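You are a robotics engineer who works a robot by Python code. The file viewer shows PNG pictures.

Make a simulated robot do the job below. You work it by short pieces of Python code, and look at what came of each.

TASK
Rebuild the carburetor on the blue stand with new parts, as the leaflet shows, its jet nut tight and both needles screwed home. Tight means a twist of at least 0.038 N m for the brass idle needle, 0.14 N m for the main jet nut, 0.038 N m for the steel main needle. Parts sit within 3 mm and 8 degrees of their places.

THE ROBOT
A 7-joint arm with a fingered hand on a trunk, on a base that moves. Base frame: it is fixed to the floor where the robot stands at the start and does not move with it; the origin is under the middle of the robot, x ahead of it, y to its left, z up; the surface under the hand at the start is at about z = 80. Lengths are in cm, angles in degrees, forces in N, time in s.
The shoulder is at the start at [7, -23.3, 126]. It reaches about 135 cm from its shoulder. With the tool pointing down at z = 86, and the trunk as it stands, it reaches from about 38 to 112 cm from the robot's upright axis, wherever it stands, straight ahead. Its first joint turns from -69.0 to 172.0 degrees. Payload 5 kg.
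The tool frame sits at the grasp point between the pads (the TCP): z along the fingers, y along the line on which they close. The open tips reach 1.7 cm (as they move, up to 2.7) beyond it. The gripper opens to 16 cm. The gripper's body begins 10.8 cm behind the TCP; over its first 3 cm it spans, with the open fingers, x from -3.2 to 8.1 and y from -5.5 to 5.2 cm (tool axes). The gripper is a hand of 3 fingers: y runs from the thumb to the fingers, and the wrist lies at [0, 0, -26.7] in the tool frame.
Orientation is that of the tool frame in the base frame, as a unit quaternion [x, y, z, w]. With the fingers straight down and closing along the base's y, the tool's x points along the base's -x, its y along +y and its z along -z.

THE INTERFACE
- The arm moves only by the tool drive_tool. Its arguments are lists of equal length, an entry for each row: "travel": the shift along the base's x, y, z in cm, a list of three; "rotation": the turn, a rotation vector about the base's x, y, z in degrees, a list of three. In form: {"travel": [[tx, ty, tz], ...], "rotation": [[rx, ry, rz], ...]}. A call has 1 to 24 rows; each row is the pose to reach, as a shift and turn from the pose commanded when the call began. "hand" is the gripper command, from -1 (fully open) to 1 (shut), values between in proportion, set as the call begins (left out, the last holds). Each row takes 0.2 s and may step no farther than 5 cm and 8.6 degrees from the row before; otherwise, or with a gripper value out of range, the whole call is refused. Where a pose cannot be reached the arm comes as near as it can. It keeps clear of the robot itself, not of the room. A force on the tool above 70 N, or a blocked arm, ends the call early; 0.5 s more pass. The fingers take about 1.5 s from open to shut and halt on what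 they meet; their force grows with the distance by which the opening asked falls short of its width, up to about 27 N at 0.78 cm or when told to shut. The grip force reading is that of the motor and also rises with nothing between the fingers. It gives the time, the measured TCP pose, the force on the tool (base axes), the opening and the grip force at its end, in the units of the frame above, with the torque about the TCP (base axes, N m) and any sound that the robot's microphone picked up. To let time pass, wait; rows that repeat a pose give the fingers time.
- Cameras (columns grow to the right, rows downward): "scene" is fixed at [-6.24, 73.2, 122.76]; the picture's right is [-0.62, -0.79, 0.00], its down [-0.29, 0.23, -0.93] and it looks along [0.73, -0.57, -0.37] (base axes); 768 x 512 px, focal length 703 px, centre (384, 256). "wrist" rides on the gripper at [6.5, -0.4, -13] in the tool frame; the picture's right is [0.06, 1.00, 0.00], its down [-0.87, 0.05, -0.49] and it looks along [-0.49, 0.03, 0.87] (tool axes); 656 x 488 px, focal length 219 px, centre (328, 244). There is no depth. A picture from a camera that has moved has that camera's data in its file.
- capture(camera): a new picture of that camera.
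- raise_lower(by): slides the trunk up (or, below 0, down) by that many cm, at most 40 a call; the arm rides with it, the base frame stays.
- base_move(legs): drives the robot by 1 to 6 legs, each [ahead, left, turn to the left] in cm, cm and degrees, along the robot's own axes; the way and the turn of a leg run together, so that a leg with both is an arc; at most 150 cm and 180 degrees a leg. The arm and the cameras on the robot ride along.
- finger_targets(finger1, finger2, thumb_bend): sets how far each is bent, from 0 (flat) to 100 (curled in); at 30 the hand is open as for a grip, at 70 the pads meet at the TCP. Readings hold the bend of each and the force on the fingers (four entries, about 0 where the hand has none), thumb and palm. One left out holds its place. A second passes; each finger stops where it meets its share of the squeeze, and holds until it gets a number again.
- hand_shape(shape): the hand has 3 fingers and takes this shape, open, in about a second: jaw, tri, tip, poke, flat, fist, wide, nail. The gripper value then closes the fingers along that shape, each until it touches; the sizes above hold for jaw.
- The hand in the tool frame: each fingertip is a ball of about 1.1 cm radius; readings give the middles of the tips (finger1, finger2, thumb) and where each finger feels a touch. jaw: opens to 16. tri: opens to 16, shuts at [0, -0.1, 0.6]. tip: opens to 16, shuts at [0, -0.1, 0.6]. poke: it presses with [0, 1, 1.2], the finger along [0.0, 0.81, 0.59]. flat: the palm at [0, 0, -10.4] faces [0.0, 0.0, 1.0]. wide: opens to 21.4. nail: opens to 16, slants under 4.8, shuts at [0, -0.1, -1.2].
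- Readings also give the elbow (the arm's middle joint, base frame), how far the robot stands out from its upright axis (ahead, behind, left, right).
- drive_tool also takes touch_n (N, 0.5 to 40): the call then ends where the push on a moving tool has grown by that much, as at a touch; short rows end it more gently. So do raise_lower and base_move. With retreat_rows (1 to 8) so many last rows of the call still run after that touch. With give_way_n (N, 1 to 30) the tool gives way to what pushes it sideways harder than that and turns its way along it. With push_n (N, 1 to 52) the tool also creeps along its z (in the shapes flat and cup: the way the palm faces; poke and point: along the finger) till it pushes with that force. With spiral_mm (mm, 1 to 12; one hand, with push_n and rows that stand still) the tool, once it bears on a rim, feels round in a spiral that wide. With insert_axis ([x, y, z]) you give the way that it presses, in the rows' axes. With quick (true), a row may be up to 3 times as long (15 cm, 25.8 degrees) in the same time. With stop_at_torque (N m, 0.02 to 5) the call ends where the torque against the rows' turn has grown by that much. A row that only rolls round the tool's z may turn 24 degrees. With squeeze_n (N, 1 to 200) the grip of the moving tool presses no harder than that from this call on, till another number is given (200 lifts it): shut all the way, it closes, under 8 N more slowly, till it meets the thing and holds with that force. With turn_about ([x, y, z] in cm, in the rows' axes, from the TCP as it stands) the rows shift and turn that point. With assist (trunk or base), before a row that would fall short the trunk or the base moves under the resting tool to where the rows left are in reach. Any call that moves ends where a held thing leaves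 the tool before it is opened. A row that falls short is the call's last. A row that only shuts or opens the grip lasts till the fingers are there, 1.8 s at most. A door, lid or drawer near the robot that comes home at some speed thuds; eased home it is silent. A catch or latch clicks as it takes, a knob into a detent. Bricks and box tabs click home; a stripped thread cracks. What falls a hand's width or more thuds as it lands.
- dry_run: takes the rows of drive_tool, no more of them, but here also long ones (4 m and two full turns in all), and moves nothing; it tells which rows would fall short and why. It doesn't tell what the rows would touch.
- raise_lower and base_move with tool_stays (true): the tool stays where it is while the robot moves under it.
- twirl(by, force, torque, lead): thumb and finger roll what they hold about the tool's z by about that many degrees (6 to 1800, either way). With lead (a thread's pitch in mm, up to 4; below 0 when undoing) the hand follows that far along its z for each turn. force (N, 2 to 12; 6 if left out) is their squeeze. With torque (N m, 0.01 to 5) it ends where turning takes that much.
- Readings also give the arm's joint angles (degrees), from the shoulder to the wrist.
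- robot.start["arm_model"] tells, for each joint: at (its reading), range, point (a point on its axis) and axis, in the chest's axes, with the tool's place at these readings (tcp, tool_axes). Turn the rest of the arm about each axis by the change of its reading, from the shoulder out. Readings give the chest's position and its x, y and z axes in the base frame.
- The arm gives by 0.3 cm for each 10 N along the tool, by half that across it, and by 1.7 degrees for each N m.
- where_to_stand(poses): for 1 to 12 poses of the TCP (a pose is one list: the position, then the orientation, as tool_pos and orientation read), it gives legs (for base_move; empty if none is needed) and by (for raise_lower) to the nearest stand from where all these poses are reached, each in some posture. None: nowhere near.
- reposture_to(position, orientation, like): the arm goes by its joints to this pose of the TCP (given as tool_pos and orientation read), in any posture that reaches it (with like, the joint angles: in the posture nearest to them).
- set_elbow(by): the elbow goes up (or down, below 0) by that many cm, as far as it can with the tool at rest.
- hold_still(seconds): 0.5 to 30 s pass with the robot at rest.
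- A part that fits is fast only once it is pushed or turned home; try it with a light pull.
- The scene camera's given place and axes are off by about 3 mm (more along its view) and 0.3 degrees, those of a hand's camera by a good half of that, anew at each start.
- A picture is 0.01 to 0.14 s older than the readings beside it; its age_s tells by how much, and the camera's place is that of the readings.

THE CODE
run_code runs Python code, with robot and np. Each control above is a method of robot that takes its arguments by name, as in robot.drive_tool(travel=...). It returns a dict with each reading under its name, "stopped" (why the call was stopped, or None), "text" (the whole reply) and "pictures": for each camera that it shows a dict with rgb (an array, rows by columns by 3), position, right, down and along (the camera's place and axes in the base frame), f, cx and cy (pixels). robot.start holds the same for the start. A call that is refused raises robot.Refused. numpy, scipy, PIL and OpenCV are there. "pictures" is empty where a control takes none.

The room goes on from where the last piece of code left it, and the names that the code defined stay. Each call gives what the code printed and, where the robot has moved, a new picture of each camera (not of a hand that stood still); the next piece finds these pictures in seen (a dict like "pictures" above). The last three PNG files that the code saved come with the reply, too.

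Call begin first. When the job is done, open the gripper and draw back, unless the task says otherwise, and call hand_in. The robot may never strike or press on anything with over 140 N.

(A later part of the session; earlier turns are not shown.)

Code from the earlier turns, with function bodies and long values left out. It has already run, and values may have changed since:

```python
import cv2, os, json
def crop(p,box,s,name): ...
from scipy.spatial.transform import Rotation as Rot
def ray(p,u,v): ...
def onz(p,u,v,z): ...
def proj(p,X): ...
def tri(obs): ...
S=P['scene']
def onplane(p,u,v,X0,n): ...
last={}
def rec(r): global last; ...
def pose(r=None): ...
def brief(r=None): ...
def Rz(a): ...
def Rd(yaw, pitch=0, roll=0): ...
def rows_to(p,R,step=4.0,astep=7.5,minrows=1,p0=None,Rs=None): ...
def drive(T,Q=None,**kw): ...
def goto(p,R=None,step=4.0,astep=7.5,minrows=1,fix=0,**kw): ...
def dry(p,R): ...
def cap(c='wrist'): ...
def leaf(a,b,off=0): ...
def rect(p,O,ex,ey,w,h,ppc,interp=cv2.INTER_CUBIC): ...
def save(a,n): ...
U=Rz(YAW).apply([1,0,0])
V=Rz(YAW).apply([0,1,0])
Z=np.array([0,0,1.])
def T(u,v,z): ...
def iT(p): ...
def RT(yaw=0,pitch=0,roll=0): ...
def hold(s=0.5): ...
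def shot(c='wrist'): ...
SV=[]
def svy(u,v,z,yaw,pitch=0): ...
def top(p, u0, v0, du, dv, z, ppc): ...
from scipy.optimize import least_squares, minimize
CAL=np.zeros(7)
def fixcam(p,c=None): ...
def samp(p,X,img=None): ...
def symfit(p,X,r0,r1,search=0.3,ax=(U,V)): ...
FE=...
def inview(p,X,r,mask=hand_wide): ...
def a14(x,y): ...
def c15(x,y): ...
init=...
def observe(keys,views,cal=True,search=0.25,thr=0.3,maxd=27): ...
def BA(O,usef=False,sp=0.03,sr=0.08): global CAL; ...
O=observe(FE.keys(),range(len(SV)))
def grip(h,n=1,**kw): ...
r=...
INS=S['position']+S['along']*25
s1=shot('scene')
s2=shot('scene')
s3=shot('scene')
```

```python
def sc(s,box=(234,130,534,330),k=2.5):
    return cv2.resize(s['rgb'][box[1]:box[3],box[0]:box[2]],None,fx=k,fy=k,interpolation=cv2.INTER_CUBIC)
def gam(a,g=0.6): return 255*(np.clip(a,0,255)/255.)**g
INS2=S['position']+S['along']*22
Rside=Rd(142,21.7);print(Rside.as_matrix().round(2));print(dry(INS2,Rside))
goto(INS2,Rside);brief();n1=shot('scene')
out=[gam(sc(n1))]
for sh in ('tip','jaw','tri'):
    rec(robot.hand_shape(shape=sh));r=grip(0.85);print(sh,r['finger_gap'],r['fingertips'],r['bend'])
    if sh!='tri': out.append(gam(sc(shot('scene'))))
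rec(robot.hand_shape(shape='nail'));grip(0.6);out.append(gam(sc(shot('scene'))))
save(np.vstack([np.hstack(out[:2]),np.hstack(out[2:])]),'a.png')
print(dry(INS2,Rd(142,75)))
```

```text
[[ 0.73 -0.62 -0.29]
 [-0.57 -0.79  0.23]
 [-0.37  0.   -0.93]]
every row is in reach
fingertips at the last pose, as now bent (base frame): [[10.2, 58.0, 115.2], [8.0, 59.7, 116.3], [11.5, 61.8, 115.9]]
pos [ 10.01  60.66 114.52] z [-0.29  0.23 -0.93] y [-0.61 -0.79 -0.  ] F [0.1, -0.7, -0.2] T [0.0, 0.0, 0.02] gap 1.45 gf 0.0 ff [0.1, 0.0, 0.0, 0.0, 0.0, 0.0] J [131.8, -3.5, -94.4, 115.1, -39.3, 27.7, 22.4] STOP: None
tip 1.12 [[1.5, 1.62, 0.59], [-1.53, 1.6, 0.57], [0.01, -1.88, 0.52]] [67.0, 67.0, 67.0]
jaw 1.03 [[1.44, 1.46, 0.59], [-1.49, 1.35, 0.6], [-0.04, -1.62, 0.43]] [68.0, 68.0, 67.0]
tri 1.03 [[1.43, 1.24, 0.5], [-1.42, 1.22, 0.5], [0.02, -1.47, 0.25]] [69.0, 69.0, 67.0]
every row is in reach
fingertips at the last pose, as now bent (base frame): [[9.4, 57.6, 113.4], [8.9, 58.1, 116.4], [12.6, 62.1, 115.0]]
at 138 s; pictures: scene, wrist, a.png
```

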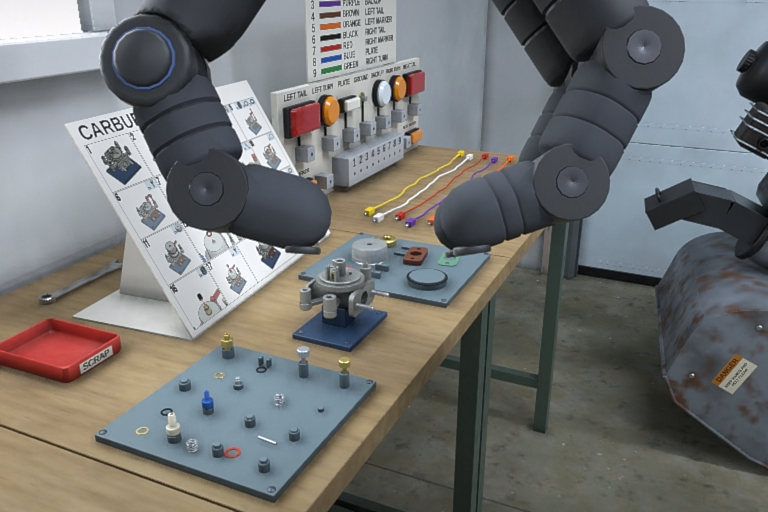

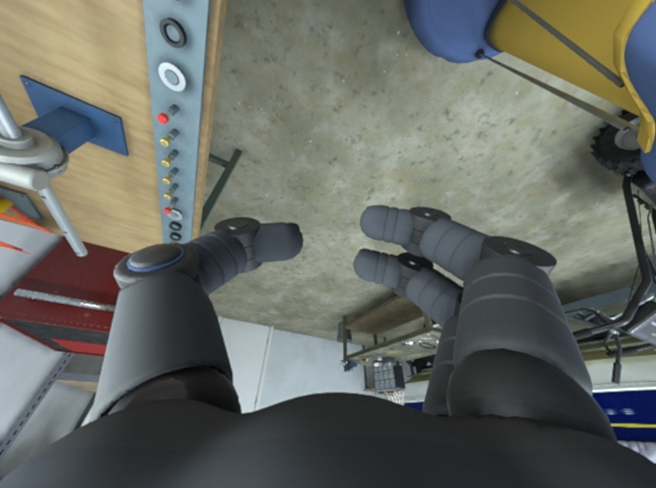

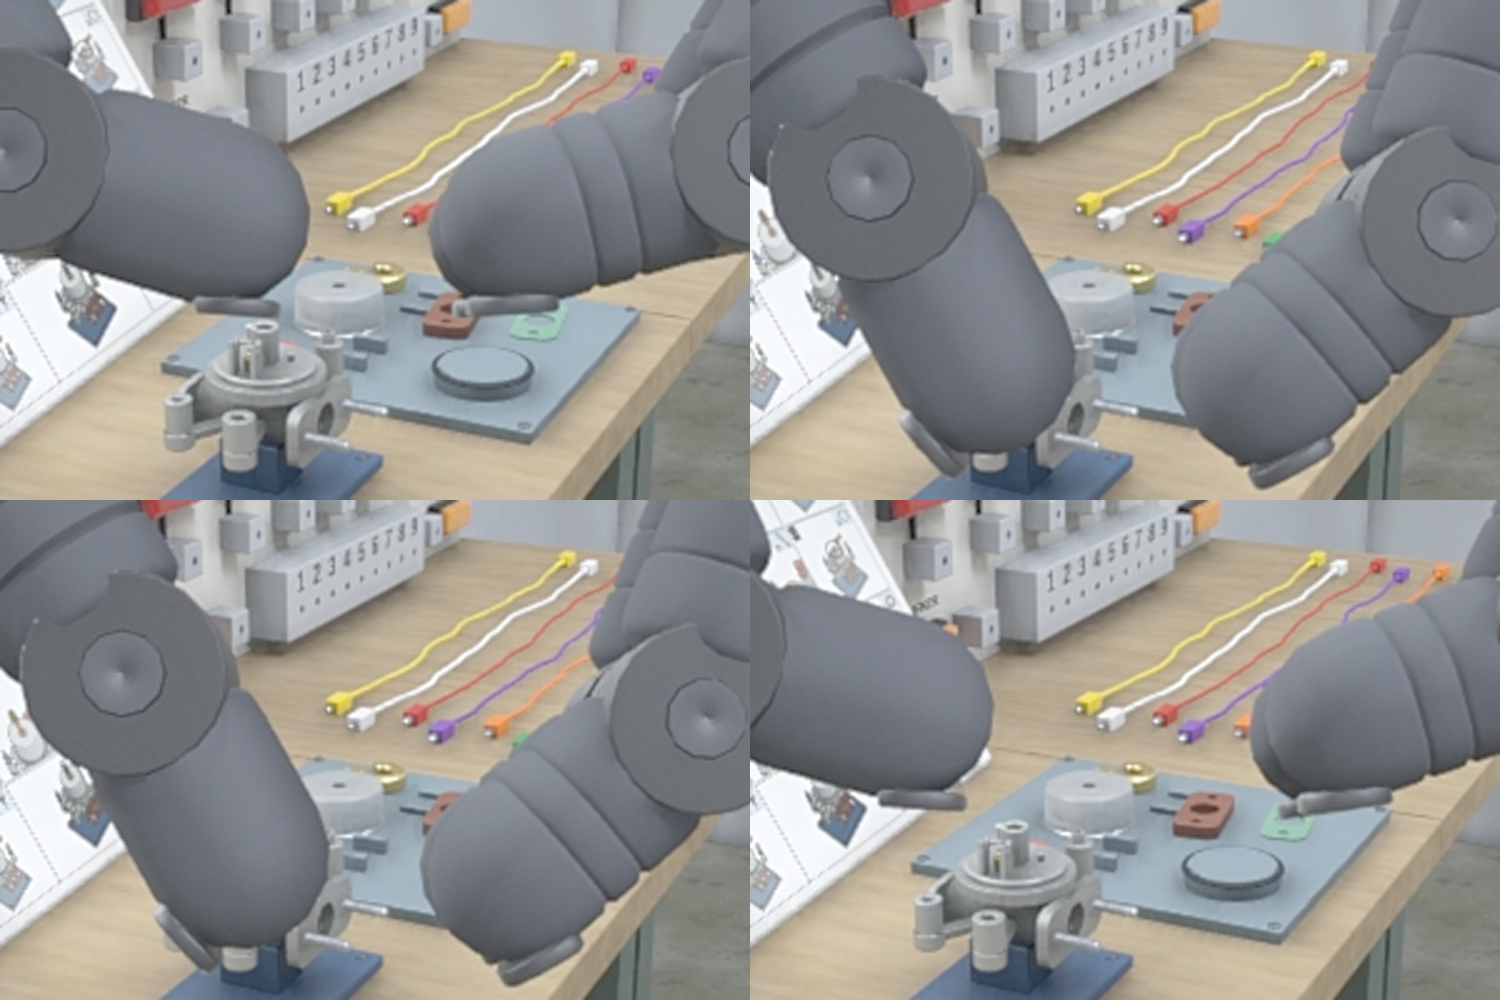

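```python
print(dry(INS2,Rd(142,-50)));print(dry(INS2,Rd(142,-30)))
print(Rd(142,-50).as_matrix().round(2),Rd(142,75).as_matrix().round(2))
goto(INS2,Rd(142,80));brief()
grip(0.8);u1=shot('scene');print(last['finger_gap'],last['fingertips'])
grip(1.0);hold(1);u2=shot('scene');print(last['finger_gap'],last['fingertips'],last['finger forces'])
save(np.hstack([gam(sc(u1,(234,130,534,380))),gam(sc(u2,(234,130,534,380)))]),'a.png')
```

```text
would fall short: row 2, 3, 4 (row 2: the arm would meet the robot's body; short by 0.0 cm and 9.0 degrees; no clear posture reaches the last pose from here; it does with the base -42.4 cm ahead and 42.4 to the left and the trunk moved by 30.0; with assist the robot looks for a place from which the rows are in reach)
fingertips at the last pose, as now bent (base frame): [[8.3, 58.4, 116.5], [6.8, 59.7, 114.2], [10.8, 63.5, 115.5]]
would fall short: row 2, 3 (row 2: the arm would meet the robot's body; short by 0.0 cm and 8.0 degrees; no clear posture reaches the last pose from here; it does with the base 0.0 cm ahead and 20.0 to the left and the trunk moved by -15.0; it does with the tool turned by [18.0, 24.0, 0.0] degrees about the base axes; with assist the robot looks for a place from which the rows are in reach)
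fingertips at the last pose, as now bent (base frame): [[8.8, 58.0, 116.3], [6.8, 59.7, 114.9], [11.1, 63.2, 115.7]]
[[ 0.51 -0.62  0.6 ]
 [-0.4  -0.79 -0.47]
 [ 0.77  0.   -0.64]] [[ 0.2  -0.62 -0.76]
 [-0.16 -0.79  0.59]
 [-0.97  0.   -0.26]]
pos [  9.91  60.59 114.64] z [-0.77  0.61 -0.18] y [-0.62 -0.78 -0.  ] F [0.5, 0.5, -0.1] T [-0.01, 0.01, 0.0] gap 3.25 gf 0.0 ff [0.1, 0.0, 0.1, 0.1, 0.0, 0.0] J [94.3, 15.9, -97.0, 127.6, -3.5, 3.2, -1.1] STOP: None
1.66 [[1.44, 1.75, -1.16], [-1.52, 1.92, -1.12], [0.04, -1.97, -1.33]]
0.01 [[1.48, 0.42, -1.34], [-1.58, 0.45, -1.23], [0.04, -0.57, -1.52]] [0.1, 0.0, 0.1, 0.1, 0.0, 0.1]
at 145 s; pictures: scene, wrist, a.png
```

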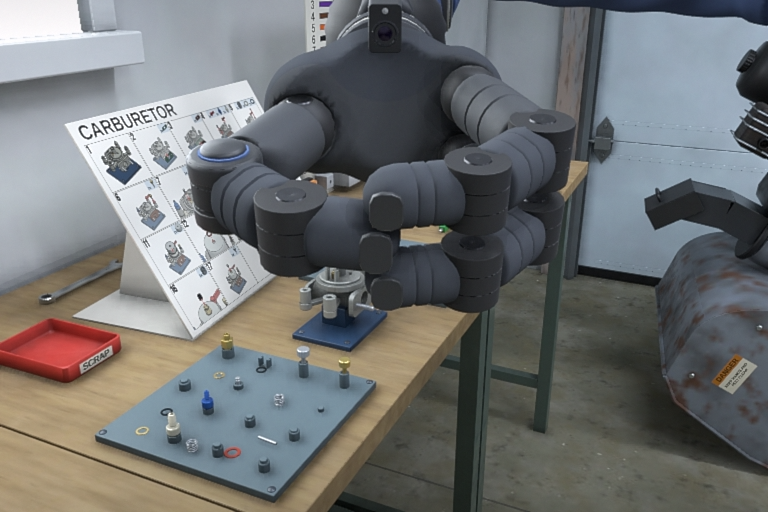

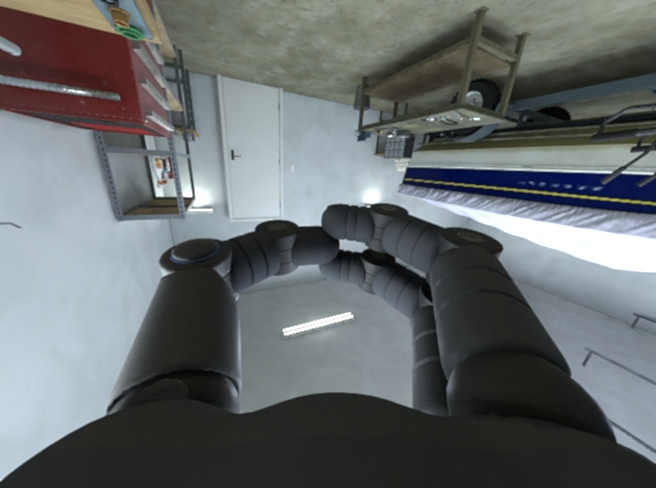

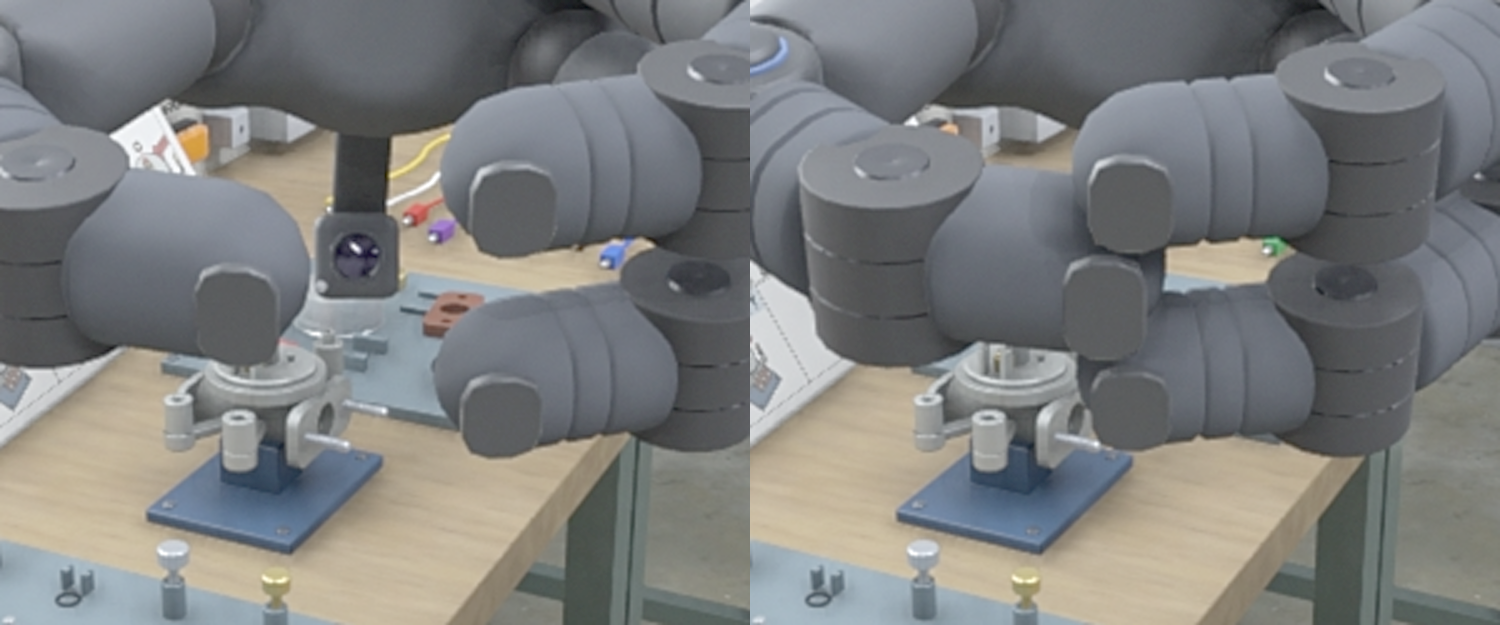

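```python
def toolrect(p,plane,c,half=4,ppc=70,cen=(0,0)):
    tp,tR=p['tool'];M=tR.as_matrix()
    if plane=='z': # right=+y, down=+x
        return rect(p,tp+M@np.array([cen[0]-half,cen[1]-half,c]),M[:,1],M[:,0],2*half,2*half,ppc)
    if plane=='x': # right=+y, down=+z
        return rect(p,tp+M@np.array([c,cen[0]-half,cen[1]-half]),M[:,1],M[:,2],2*half,2*half,ppc)
    if plane=='y': # right=+x, down=+z
        return rect(p,tp+M@np.array([cen[0]-half,c,cen[1]-half]),M[:,0],M[:,2],2*half,2*half,ppc)
def grid(a,ppc,step=1.0,col=(255,255,0),al=0.35):
    a=np.array(a,float)
    for k in np.arange(0,max(a.shape[:2]),ppc*step):
        k=int(round(k))
        if k<a.shape[0]: a[k]=a[k]*(1-al)+np.array(col)*al
        if k<a.shape[1]: a[:,k]=a[:,k]*(1-al)+np.array(col)*al
    return a
A=np.hstack([grid(gam(toolrect(u,'z',0.0,3.5,100)),100) for u in (u1,u2)])
B=np.hstack([grid(gam(toolrect(n1,'x',x,3.5,100)),100) for x in (0,-1.5)])
save(np.vstack([A,B]),'a.png');print(n1['tips'])
grip(0.3)
goto(INS2,Rd(142,20));goto(INS,Rd(117,0))
for h in (0.1,0.2,0.3,0.4): r=grip(h);print(h,r['finger_gap'],r['fingertips'])
```

```text
[[ 1.51  1.82 -1.29]
 [-1.5   1.7  -1.2 ]
 [ 0.1  -2.03 -1.3 ]]
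0.1 7.16 [[1.47, 4.66, 0.48], [-1.48, 4.74, 0.59], [0.0, -4.81, 0.38]]
0.2 6.53 [[1.48, 4.25, 0.2], [-1.47, 4.12, 0.17], [-0.06, -4.33, 0.01]]
0.3 5.57 [[1.53, 3.81, -0.47], [-1.51, 3.79, -0.59], [-0.05, -4.01, -0.73]]
0.4 4.89 [[1.44, 3.36, -1.09], [-1.47, 3.48, -1.09], [0.05, -3.59, -1.26]]
at 157 s; pictures: scene, wrist, a.png
```

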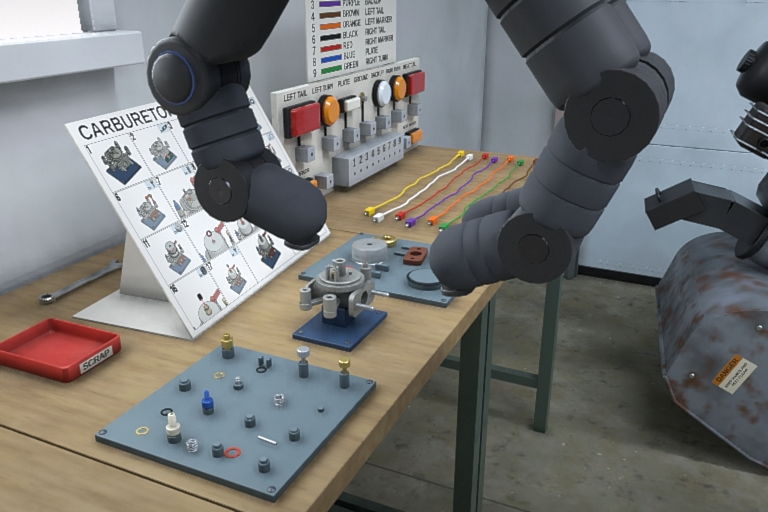

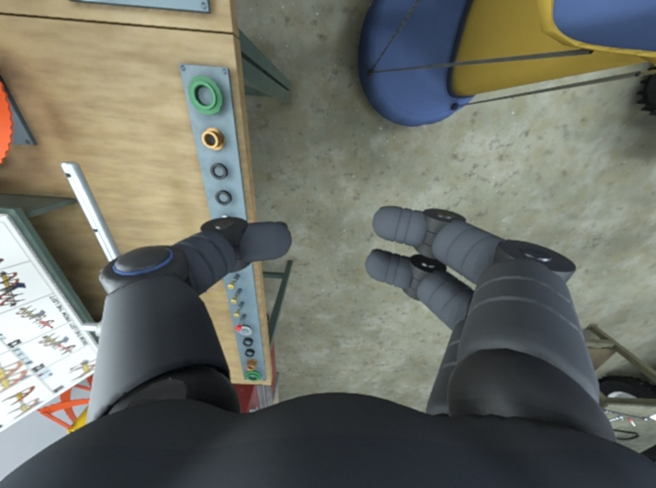

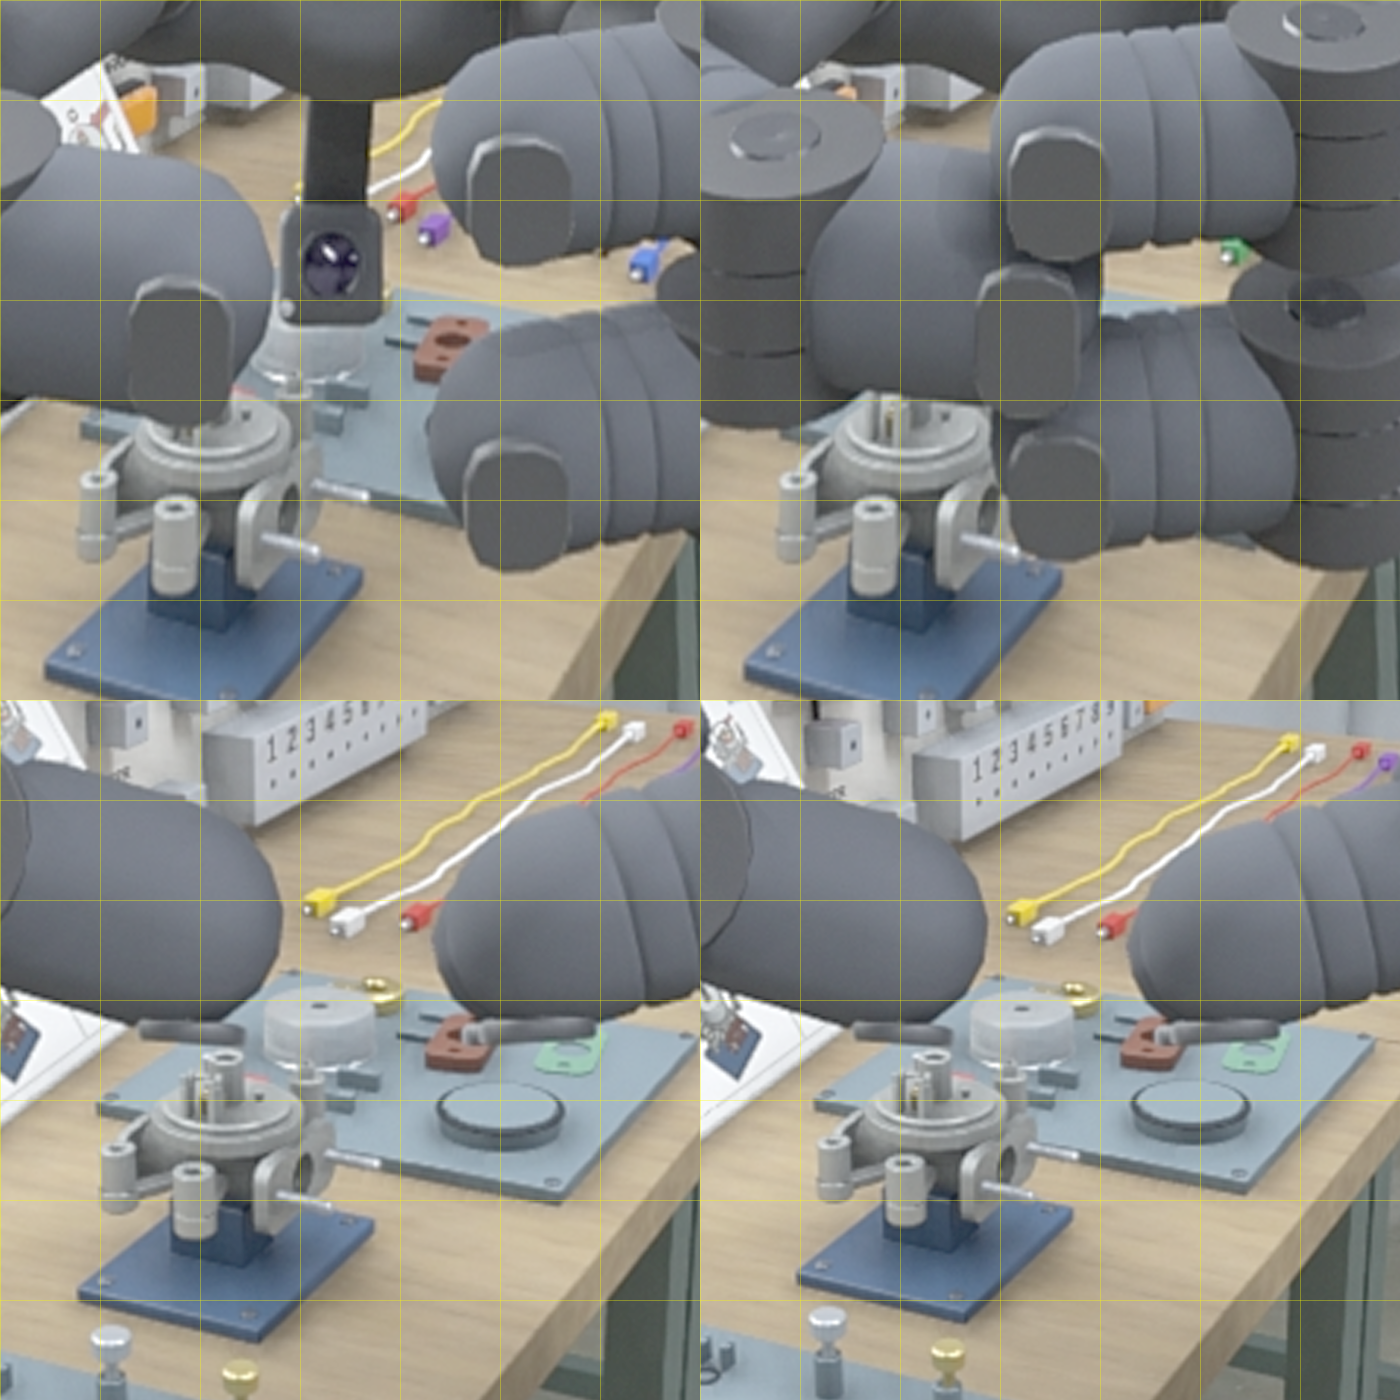

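```python
rec(robot.hand_shape(shape='wide'))
goto([40,40,112],RT(120));goto(T(58,-4.8,102),RT(180));brief()
RH=RT(180,-90);print(iT(RH.as_matrix().T))
print(dry(T(56,-4.8,94),RH))
print(dry(T(63,-4.8,85),RH))
print(robot.where_to_stand(poses=[list(T(u,-4.8,85))+list(RH.as_quat()) for u in (58,64)]+[list(T(62,-32,81))+list(RT(190).as_quat())]))
def sidev(p,u0,z0,du,dz,v,ppc): # seen from +v side (from the left): +u to the left
    return rect(p,T(u0+du/2,v,z0+dz/2),-U,-Z,du,dz,ppc)
def frontv(p,v0,z0,dv,dz,u,ppc): # seen from the robot
    return rect(p,T(u,v0+dv/2,z0+dz/2),-V,-Z,dv,dz,ppc)
A=[grid(top(fixcam(SV[i]),63.5,-4.8,4,8,85,90),90) for i in (13,14,11,17,10,18)]
save(np.vstack([np.hstack(A[:2]),np.hstack(A[2:4]),np.hstack(A[4:])]),'a.png')
```

```text
pos [ 53.98  22.04 101.97] z [-0.01  0.01 -1.  ] y [ 0.45 -0.89 -0.01] F [0.2, 0.1, -0.5] T [0.06, 0.0, 0.01] gap 21.4 gf 0.0 ff [0.0, 0.0, 0.1, 0.0, 0.1, 0.0] J [133.9, 35.7, -125.6, 130.3, -62.0, 21.7, -91.0] STOP: None
[[ 0. -0.  1.]
 [-0. -1.  0.]
 [ 1. -0. -0.]]
would fall short: row 2, 3, 4, 5 (row 2: joint 4 at its end (1 is at the shoulder); short by 1.3 cm and 14.0 degrees; the last pose is in reach with the trunk moved by 5.0 cm; with assist the robot looks for a place from which the rows are in reach)
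fingertips at the last pose, as now bent (base frame): [[56.4, 10.2, 95.5], [56.4, 10.3, 92.5], [45.3, 31.3, 94.0]]
would fall short: row 2, 3, 4, 5 (row 2: joint 4 at its end (1 is at the shoulder); short by 1.7 cm and 9.0 degrees; another posture of the arm reaches the last pose; with assist the robot looks for a place from which the rows are in reach)
fingertips at the last pose, as now bent (base frame): [[62.6, 13.4, 86.5], [62.6, 13.5, 83.5], [51.5, 34.4, 85.0]]
{'stopped': None, 'text': 'legs: []\nby: 0.0', 'legs': [], 'by': 0.0, 'pictures': {}}
at 162 s; pictures: scene, wrist, a.png
```

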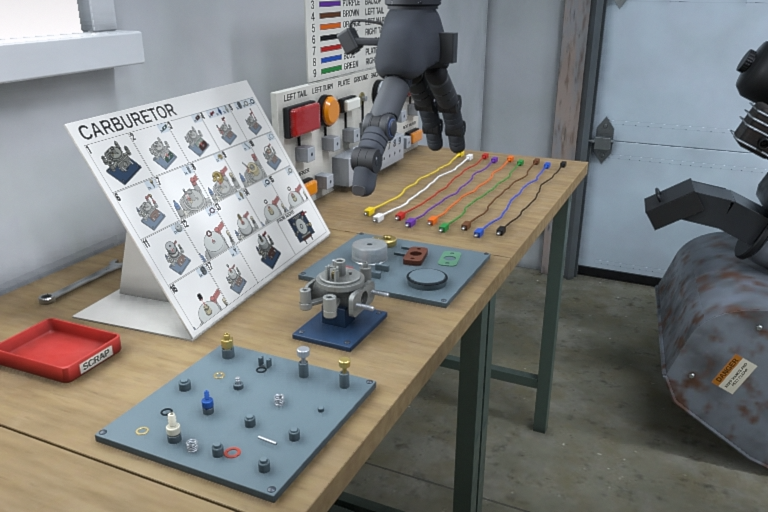

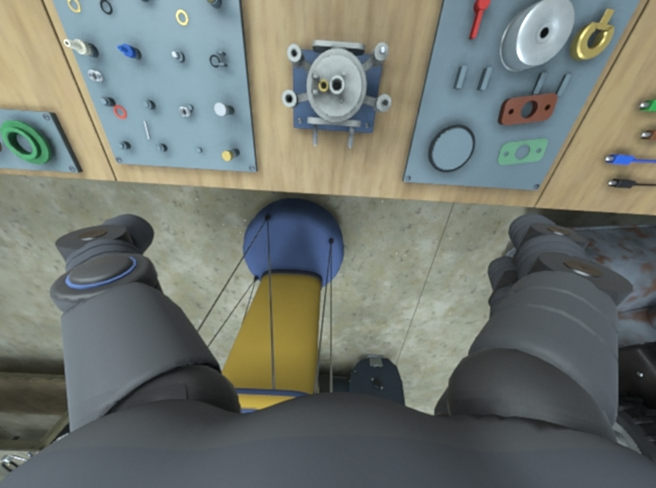

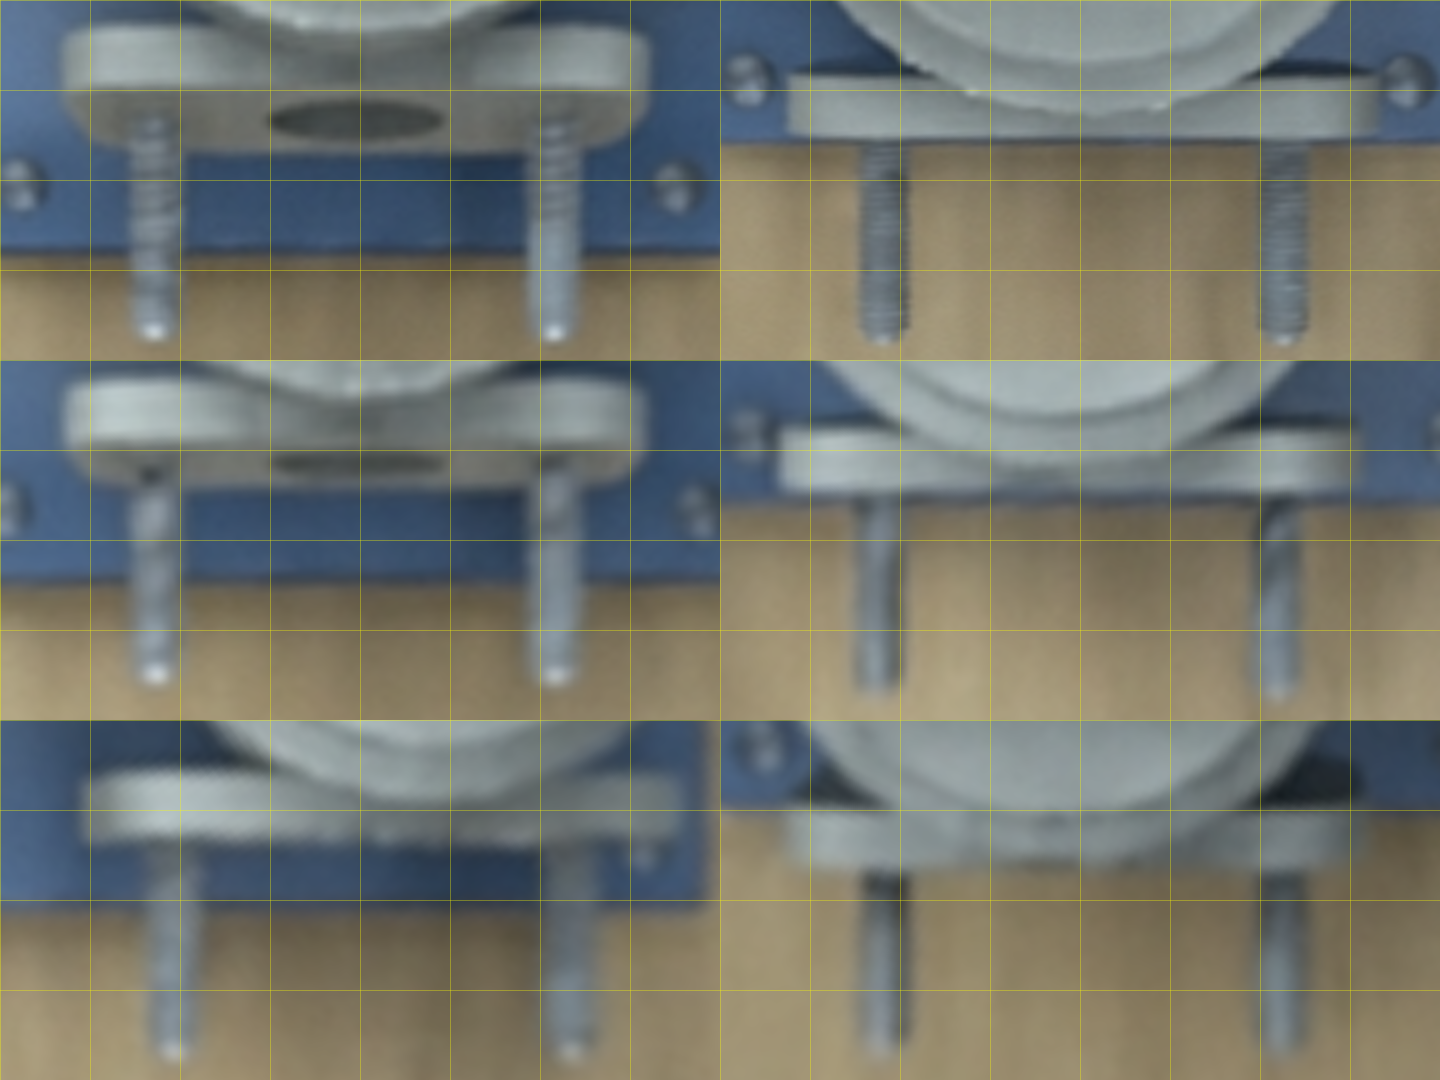

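```python
r=rec(robot.base_move(legs=[[-12,0,0]],tool_stays=True));brief();print(r['robot x, y, heading'])
print(dry(T(56,-4.8,94),RH))
print(dry(T(63,-4.8,85),RH))
print(dry(T(62,-32,81),RT(190)))
print(dry(T(76,-33,81),RT(90)))
print(dry(T(74,25,81),RT(90)))
```

```text
pos [ 53.85  22.03 101.95] z [-0.  0. -1.] y [ 0.45 -0.89 -0.  ] F [0.8, -0.3, 0.1] T [0.05, -0.01, -0.02] gap 21.4 gf 0.1 ff [0.0, 0.0, 0.0, 0.1, 0.0, 0.1] J [130.0, 31.3, -127.6, 114.0, -63.1, 24.7, -102.4] STOP: None
[-16.49, 4.99, 26.9]
would fall short: row 4, 5 (row 4: joint 3, 4, 5 at its end (1 is at the shoulder); short by 0.9 cm and 9.0 degrees; another posture of the arm reaches the last pose; with assist the robot looks for a place from which the rows are in reach)
fingertips at the last pose, as now bent (base frame): [[56.4, 10.1, 95.6], [56.3, 10.2, 92.6], [45.2, 31.1, 94.1]]
would fall short: row 4, 5 (row 4: joint 3, 5 at its end (1 is at the shoulder); short by 1.1 cm and 6.0 degrees; another posture of the arm reaches the last pose; with assist the robot looks for a place from which the rows are in reach)
fingertips at the last pose, as now bent (base frame): [[62.6, 13.3, 86.6], [62.6, 13.4, 83.6], [51.4, 34.3, 85.1]]
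every row is in reach
fingertips at the last pose, as now bent (base frame): [[78.1, -8.8, 82.3], [75.6, -10.6, 82.3], [62.6, 9.3, 82.7]]
every row is in reach
fingertips at the last pose, as now bent (base frame): [[72.7, -1.5, 82.3], [71.5, 1.2, 82.3], [93.3, 10.6, 82.7]]
every row is in reach
fingertips at the last pose, as now bent (base frame): [[44.6, 49.2, 82.3], [43.4, 52.0, 82.3], [65.1, 61.4, 82.7]]
at 165 s; pictures: scene, wrist
```

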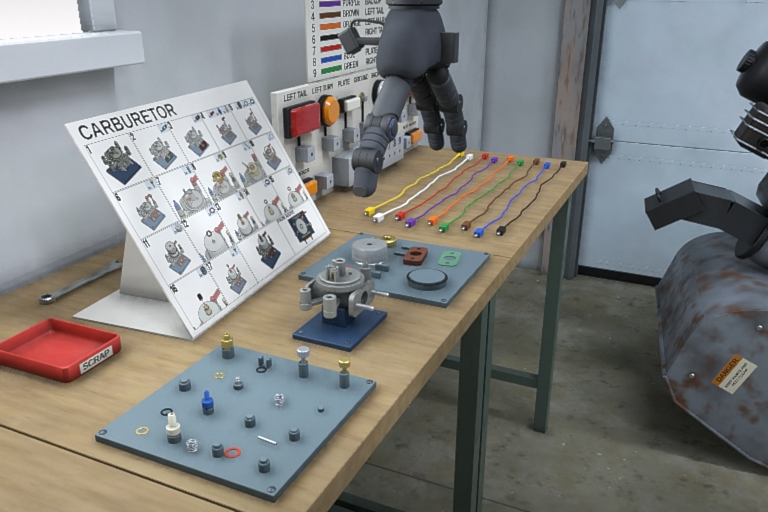

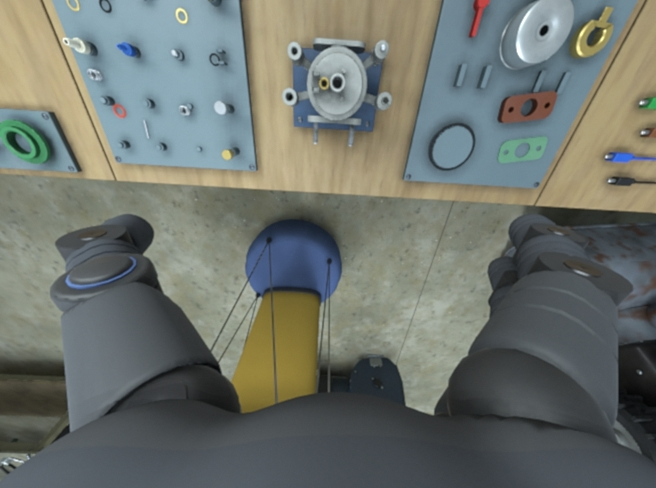

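```python
AM=robot.start['arm_model'];JL=np.array(AM['range'])
def fk(q,cp=None,cA=None):
    if cp is None: cp=np.array(last['chest position']);cA=np.array(last['chest axes']).T
    R=np.eye(3);t=np.zeros(3);pts=[]
    for i in range(7):
        a=np.array(AM['axis'][i]);p=np.array(AM['point'][i])
        pts.append(R@p+t)
        Ri=Rot.from_rotvec(a/np.linalg.norm(a)*np.radians(q[i]-AM['at'][i])).as_matrix()
        t=t+R@(p-Ri@p);R=R@Ri
    P_=cp+cA@(R@np.array(AM['tcp'])+t);RR=cA@R@np.array(AM['tool_axes']).T
    return P_,Rot.from_matrix(RR),[cp+cA@x for x in pts]
p_,R_,pts=fk(last['joint angles']);print(p_,pose()[0],np.degrees((R_*pose()[1].inv()).magnitude()),pts[3],last['elbow'])
def ik(p,R,q0,ez=None,dz=0):
    cp=np.array(last['chest position'])+Z*dz;cA=np.array(last['chest axes']).T
    def f(q):
        a,b,pts=fk(q,cp,cA)
        return np.r_[a-p,(b*R.inv()).as_rotvec(degrees=True),(0 if ez is None else 0.3*(pts[3][2]-ez)),1e-3*(q-q0)]
    s=least_squares(f,np.clip(q0,JL[:,0]+.1,JL[:,1]-.1),bounds=(JL[:,0],JL[:,1]))
    return s.x,np.abs(s.fun[:6]).max(),fk(s.x,cp,cA)[2][3]
q=np.array(last['joint angles'])
for dz in (0,-15):
  for ez in (140,130,120,110,100):
    print('dz',dz,'elbow z',ez+dz)
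    qq=q.copy()
    for nm,p,R in (('down',T(67,-4.8,88),RT(90)),('gk',T(62,-32,81),RT(190)),('level',T(63,-4.8,85),RH),('tray',T(74,25,81),RT(90))):
        qq,err,el=ik(p,R,qq,ez+dz,dz);print('   ',nm,qq.round(0),round(err,2),iT(el).round(0),'margin',np.minimum(qq-JL[:,0],JL[:,1]-qq).min().round(0))
```

```text
[ 53.57  21.89 102.29] [ 53.85  22.03 101.95] 0.18555220840480377 [ 48.02 -18.85 153.16] [47.66, -18.49, 153.22]
dz 0 elbow z 140
    down [ 112.   29. -123.   99.  -65.   15.  -22.] 0.0 [ 43. -36. 140.] margin 19.0
    gk [ 119.   47. -145.  102.  -55.   13. -140.] 0.0 [ 31. -51. 140.] margin 2.0
    level [  98.   22. -147.  125.  -42. -110.  -87.] 1.1 [ 48. -31. 127.] margin 0.0
    tray [ 111.   -7. -139.   75.  -43.   32.   -3.] 0.0 [ 48.  -2. 140.] margin 8.0
dz 0 elbow z 130
    down [  99.   33. -103.   97.  -81.    6.  -27.] 0.0 [ 43. -40. 130.] margin 3.0
    gk [ 105.   55. -119.  100.  -72.    5. -146.] 0.0 [ 29. -56. 130.] margin 12.0
    level [  97.   22. -147.  124.  -42. -111.  -86.] 0.31 [ 48. -31. 126.] margin 0.0
    tray [  99.    0. -115.   70.  -69.   17.  -20.] 0.0 [ 51.  -9. 130.] margin 15.0
dz 0 elbow z 120
    down [ 96.  34. -98.  97. -84.   4. -27.] 0.61 [ 43. -40. 127.] margin 0.0
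    gk [  88.   58.  -94.   99.  -84.   -2. -149.] 0.13 [ 28. -57. 121.] margin 0.0
    level [  90.   29. -135.  123.  -59. -114.  -81.] 0.0 [ 45. -36. 120.] margin 1.0
    tray [ 88.   3. -96.  65. -84.   1. -27.] 0.11 [ 51. -11. 121.] margin 0.0
dz 0 elbow z 110
    down [ 94.  35. -97.  97. -84.   3. -28.] 1.35 [ 43. -41. 126.] margin 0.0
    gk [  86.   58.  -92.   99.  -84.   -3. -150.] 0.89 [ 28. -57. 120.] margin 0.0
    level [  81.   34. -122.  123.  -75. -115.  -78.] 0.75 [ 42. -40. 114.] margin 0.0
    tray [ 87.   3. -95.  65. -84.  -0. -28.] 0.86 [ 51. -11. 120.] margin 0.0
dz 0 elbow z 100
    down [ 93.  35. -96.  97. -84.   2. -28.] 2.11 [ 43. -41. 125.] margin 0.0
    gk [  83.   58.  -90.   99.  -84.   -4. -150.] 1.65 [ 27. -58. 119.] margin 0.0
    level [  75.   36. -111.  123.  -84. -115.  -78.] 1.83 [ 40. -42. 109.] margin 0.0
    tray [ 86.   3. -94.  66. -84.  -2. -28.] 1.62 [ 51. -11. 119.] margin 0.0
dz -15 elbow z 125
    down [ 113.   32. -106.   97.  -84.   19.  -27.] 0.11 [ 41. -39. 126.] margin 0.0
    gk [ 122.   53. -126.  102.  -77.   16. -145.] 0.0 [ 27. -55. 125.] margin 7.0
    level [ 113.   27. -146.  135.  -33. -103. -100.] 0.0 [ 43. -35. 125.] margin 1.0
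    tray [ 109.    1. -113.   71.  -74.   25.  -20.] 0.0 [ 49.  -9. 125.] margin 10.0
dz -15 elbow z 115
    down [ 112.   33. -105.   98.  -84.   18.  -27.] 0.82 [ 41. -39. 125.] margin 0.0
    gk [ 113.   56. -113.  102.  -84.   11. -146.] 0.4 [ 27. -57. 120.] margin 0.0
    level [ 101.   36. -128.  135.  -54. -105.  -96.] 0.0 [ 41. -43. 115.] margin 9.0
    tray [ 102.    2. -102.   69.  -84.   16.  -24.] 0.35 [ 50. -11. 119.] margin 0.0
dz -15 elbow z 105
    down [ 111.   33. -104.   98.  -84.   17.  -27.] 1.54 [ 41. -40. 124.] margin 0.0
    gk [ 111.   57. -111.  102.  -84.   10. -147.] 1.12 [ 27. -57. 119.] margin 0.0
    level [  88.   42. -110.  135.  -72. -106.  -94.] 0.0 [ 39. -47. 105.] margin 9.0
    tray [ 101.    3. -101.   69.  -84.   14.  -24.] 1.07 [ 50. -11. 119.] margin 0.0
dz -15 elbow z 95
    down [ 109.   34. -103.   98.  -84.   16.  -27.] 2.25 [ 41. -40. 123.] margin 0.0
    gk [ 109.   57. -109.  102.  -84.    9. -147.] 1.85 [ 27. -57. 118.] margin 0.0
    level [  75.   43.  -93.  134.  -84. -108.  -94.] 0.24 [ 37. -48.  96.] margin 0.0
    tray [ 100.    3. -100.   69.  -84.   13.  -24.] 1.8 [ 50. -11. 118.] margin 0.0
dz -15 elbow z 85
    down [ 108.   34. -102.   98.  -84.   14.  -27.] 2.98 [ 41. -41. 122.] margin 0.0
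    gk [ 107.   58. -107.  102.  -84.    8. -147.] 2.59 [ 26. -58. 117.] margin 0.0
    level [  68.   43.  -85.  135.  -84. -109. -100.] 1.27 [ 35. -47.  92.] margin 0.0
    tray [ 99.   4. -99.  70. -84.  11. -24.] 2.53 [ 50. -12. 117.] margin 0.0
at 165 s; pictures: none, as the robot has not moved
```

```python
def ikm(p,R,q0,dch):
    cp=np.array(last['chest position'])+dch;cA=np.array(last['chest axes']).T
    def f(q):
        a,b,pts=fk(q,cp,cA)
        m=np.minimum(q-JL[:,0],JL[:,1]-q)
        return np.r_[3*(a-p),3*(b*R.inv()).as_rotvec(degrees=True),np.exp(-m/8)]
    s=least_squares(f,np.clip(q0,JL[:,0]+.1,JL[:,1]-.1),bounds=(JL[:,0],JL[:,1]))
    return s.x,np.abs(s.fun[:6]).max(),fk(s.x,cp,cA)[2][3]
for back in (0,10):
  for dz in (0,-10,-20,-30):
    print('back',back,'dz',dz,end=': ')
    qq=q.copy()
    for nm,p,R in (('down',T(67,-4.8,88),RT(90)),('gk',T(62,-32,81),RT(190)),('level',T(63,-4.8,85),RH),('level2',T(56,-4.8,92),RH),('tray',T(74,25,81),RT(90))):
        qq,err,el=ikm(p,R,qq,Z*dz-U*back);print(nm,np.minimum(qq-JL[:,0],JL[:,1]-qq).min().round(0),'ez',el[2].round(0),end=' | ')
    print()
```

```text
back 0 dz 0: down 21.0 ez 141.0 | gk 17.0 ez 133.0 | level 2.0 ez 122.0 | level2 0.0 ez 131.0 | tray 21.0 ez 134.0 | 
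back 0 dz -10: down 20.0 ez 138.0 | gk 14.0 ez 130.0 | level 7.0 ez 117.0 | level2 0.0 ez 110.0 | tray 21.0 ez 131.0 | 
back 0 dz -20: down 18.0 ez 135.0 | gk 11.0 ez 126.0 | level 6.0 ez 108.0 | level2 0.0 ez 126.0 | tray 21.0 ez 128.0 | 
back 0 dz -30: down 15.0 ez 131.0 | gk 8.0 ez 123.0 | level 3.0 ez 89.0 | level2 0.0 ez 103.0 | tray 0.0 ez 90.0 | 
back 10 dz 0: down 20.0 ez 139.0 | gk 19.0 ez 133.0 | level 8.0 ez 124.0 | level2 8.0 ez 126.0 | tray 14.0 ez 128.0 | 
back 10 dz -10: down 18.0 ez 136.0 | gk 15.0 ez 130.0 | level 11.0 ez 122.0 | level2 11.0 ez 121.0 | tray 14.0 ez 126.0 | 
back 10 dz -20: down 16.0 ez 133.0 | gk 12.0 ez 126.0 | level 12.0 ez 120.0 | level2 7.0 ez 110.0 | tray 12.0 ez 122.0 | 
back 10 dz -30: down 12.0 ez 128.0 | gk 8.0 ez 122.0 | level 8.0 ez 122.0 | level2 0.0 ez 134.0 | tray 9.0 ez 117.0 |
at 165 s; pictures: none, as the robot has not moved
```

```python
rec(robot.base_move(legs=[[-10,0,0]],tool_stays=True));rec(robot.raise_lower(by=-10,tool_stays=True));brief();print(last['robot x, y, heading'],last['chest position'])
rec(robot.hand_shape(shape='tip'));grip(0.1)
t=dry(T(56,-4.8,96),RH);print(t)
if t.startswith('every'):
    goto(T(56,-4.8,96),RH);brief()
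    t=dry(T(58,-4.8,88),RH);print(t)
    if t.startswith('every'):
        goto(T(58,-4.8,88),RH,touch_n=5);brief()
```

```text
pos [ 53.9   21.99 102.  ] z [-0.  0. -1.] y [ 0.45 -0.89 -0.  ] F [-0.1, -0.2, 0.8] T [-0.03, -0.01, 0.03] gap 21.4 gf 0.1 ff [0.1, 0.1, 0.0, 0.0, 0.0, 0.0] J [132.8, 25.2, -128.8, 96.4, -68.0, 35.8, -114.8] STOP: None
[-24.97, 0.78, 27.0] [-24.4, 0.67, 113.67]
would fall short: row 5 (row 5: joint 3, 5 at its end (1 is at the shoulder); short by 0.9 cm and 12.0 degrees; another posture of the arm reaches the last pose; with assist the robot looks for a place from which the rows are in reach)
fingertips at the last pose, as now bent (base frame): [[54.7, 17.4, 97.5], [54.7, 17.4, 94.5], [50.3, 25.8, 96.0]]
at 174 s; pictures: scene, wrist
```

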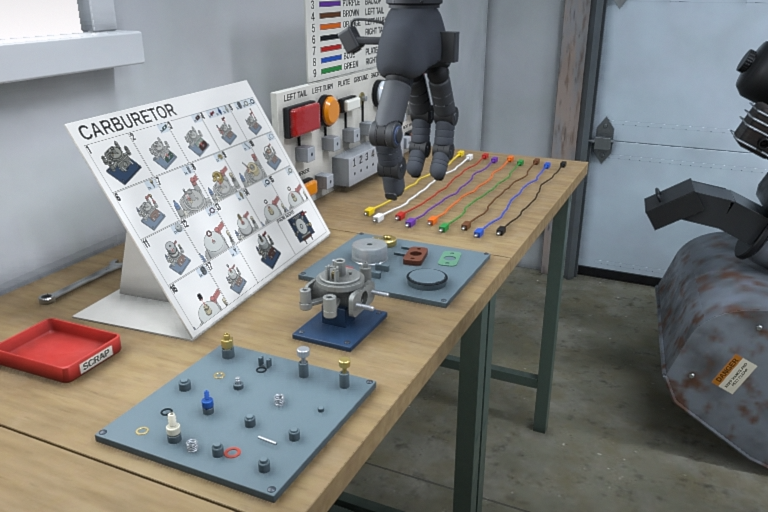

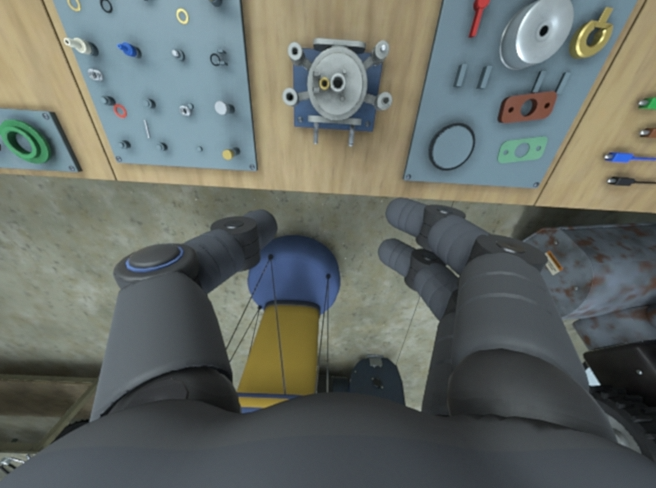

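```python
rng=np.random.default_rng(0)
for back in (0,15,25):
    sols=[]
    for k in range(14):
        q0=rng.uniform(JL[:,0],JL[:,1]) if k else np.array([110,27,-130,120,-40,-100,-95.])
        qq,err,el=ikm(T(61,-4.8,85),RH,q0,-U*back)
        m=np.minimum(qq-JL[:,0],JL[:,1]-qq).min()
        if err<0.05 and m>5 and not any(np.abs(qq-s).max()<15 for s in sols):
            sols.append(qq);print(back,qq.round(0),'elbow',iT(el).round(0),'m',m.round(0))
print(iT(last['chest position']))
```

```text
0 [ 101.   28. -134.  122.  -68. -101.  -73.] elbow [ 36. -35. 120.] m 13.0
0 [ 21.  34. -50. 123.  50. -42. 100.] elbow [  5. -41.  70.] m 21.0
15 [ 29.  28. -42. 106.  33. -38. 112.] elbow [ -3. -36.  70.] m 38.0
25 [ 37.  26. -45.  92.  27. -35. 120.] elbow [ -7. -33.  74.] m 49.0
[-21.42  11.68 113.67]
at 174 s; pictures: none, as the robot has not moved
```

```python
QH=ikm(T(56,-4.8,96),RH,np.array([101,28,-134,122,-68,-101,-73.]),0*U)[0];print(QH)
def repo(p,R,like):
    return rec(robot.reposture_to(position=list(map(float,p)),orientation=list(map(float,R.as_quat())),like=list(map(float,like))))
r=repo(T(56,-4.8,96),RH,QH);brief()
t=dry(T(58,-4.8,85),RH);print(t)
if t.startswith('every'):
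    goto(T(56,-4.8,88),RH,touch_n=5);brief();print(iT(pose()[0]))
```

```text
[ 103.8    39.23 -121.25  134.68  -60.26  -97.68  -96.29]
pos [52.09 21.05 95.95] z [ 0.89  0.45 -0.  ] y [ 0.45 -0.89 -0.  ] F [0.4, 0.5, 1.4] T [-0.02, 0.02, 0.01] gap 7.21 gf 0.0 ff [0.1, 0.0, 0.1, 0.0, 0.0, 0.0] J [102.2, 40.7, -117.8, 135.3, -60.8, -97.3, -98.9] STOP: None
every row is in reach
fingertips at the last pose, as now bent (base frame): [[56.5, 18.3, 86.6], [56.5, 18.3, 83.6], [52.1, 26.7, 85.0]]
pos [52.19 21.29 88.04] z [0.89 0.45 0.01] y [ 0.45 -0.89 -0.  ] F [0.0, -0.2, -0.3] T [-0.03, 0.0, 0.01] gap 7.21 gf 0.0 ff [0.1, 0.0, 0.0, 0.0, 0.0, 0.0] J [97.4, 35.8, -124.2, 130.6, -64.6, -104.6, -88.2] STOP: None
[56.17 -4.72 88.04]
at 182 s; pictures: scene, wrist
```

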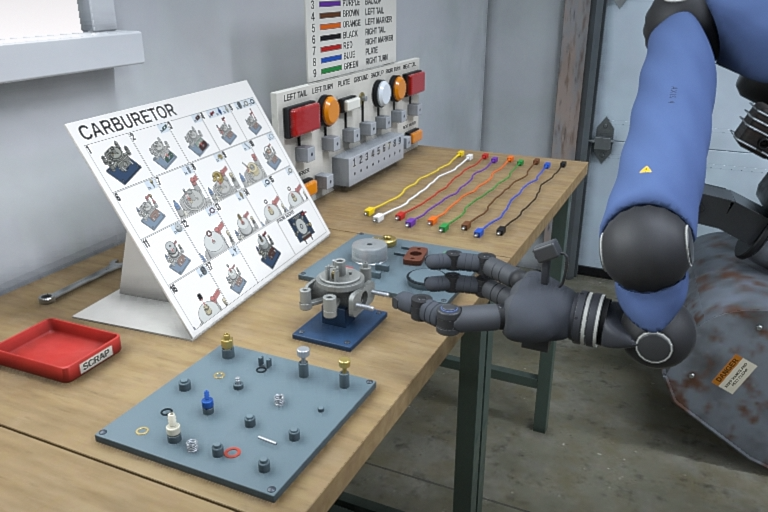

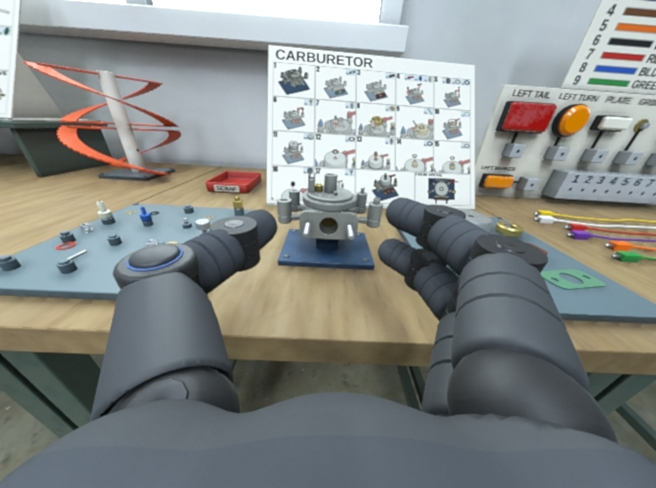

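```python
grip(-0.6)
FV=[]
for (u,v,z) in ((57,-4.8,85),(62,-4.8,85),(64,-4.8,85),(66,-4.8,84.5),(62,-4.8,88)):
    goto(T(u,v,z),RH,touch_n=4);FV.append(shot());print(iT(pose()[0]),last['finger_gap'],last['mean force'])
crop(FV[3],(218,110,438,290),6,'a.png')
A=[grid(frontv(fixcam(FV[i]),-4.8,85,8,5,64.15,90),90) for i in (0,1,3,4)]
save(np.vstack([np.hstack(A[:2]),np.hstack(A[2:4])]),'b.png')
```

```text
[56.92 -4.87 84.94] 12.71 [0.02, -0.16, -0.04]
[62.05 -4.8  85.17] 12.71 [-0.08, -0.38, 0.1]
[63.98 -4.82 85.01] 12.71 [-0.14, 0.07, 0.13]
[65.92 -4.66 84.46] 12.71 [-0.53, 0.27, 0.16]
[62.05 -4.88 87.94] 12.71 [-0.1, -0.26, 0.18]
at 195 s; pictures: scene, wrist, a.png, b.png
```

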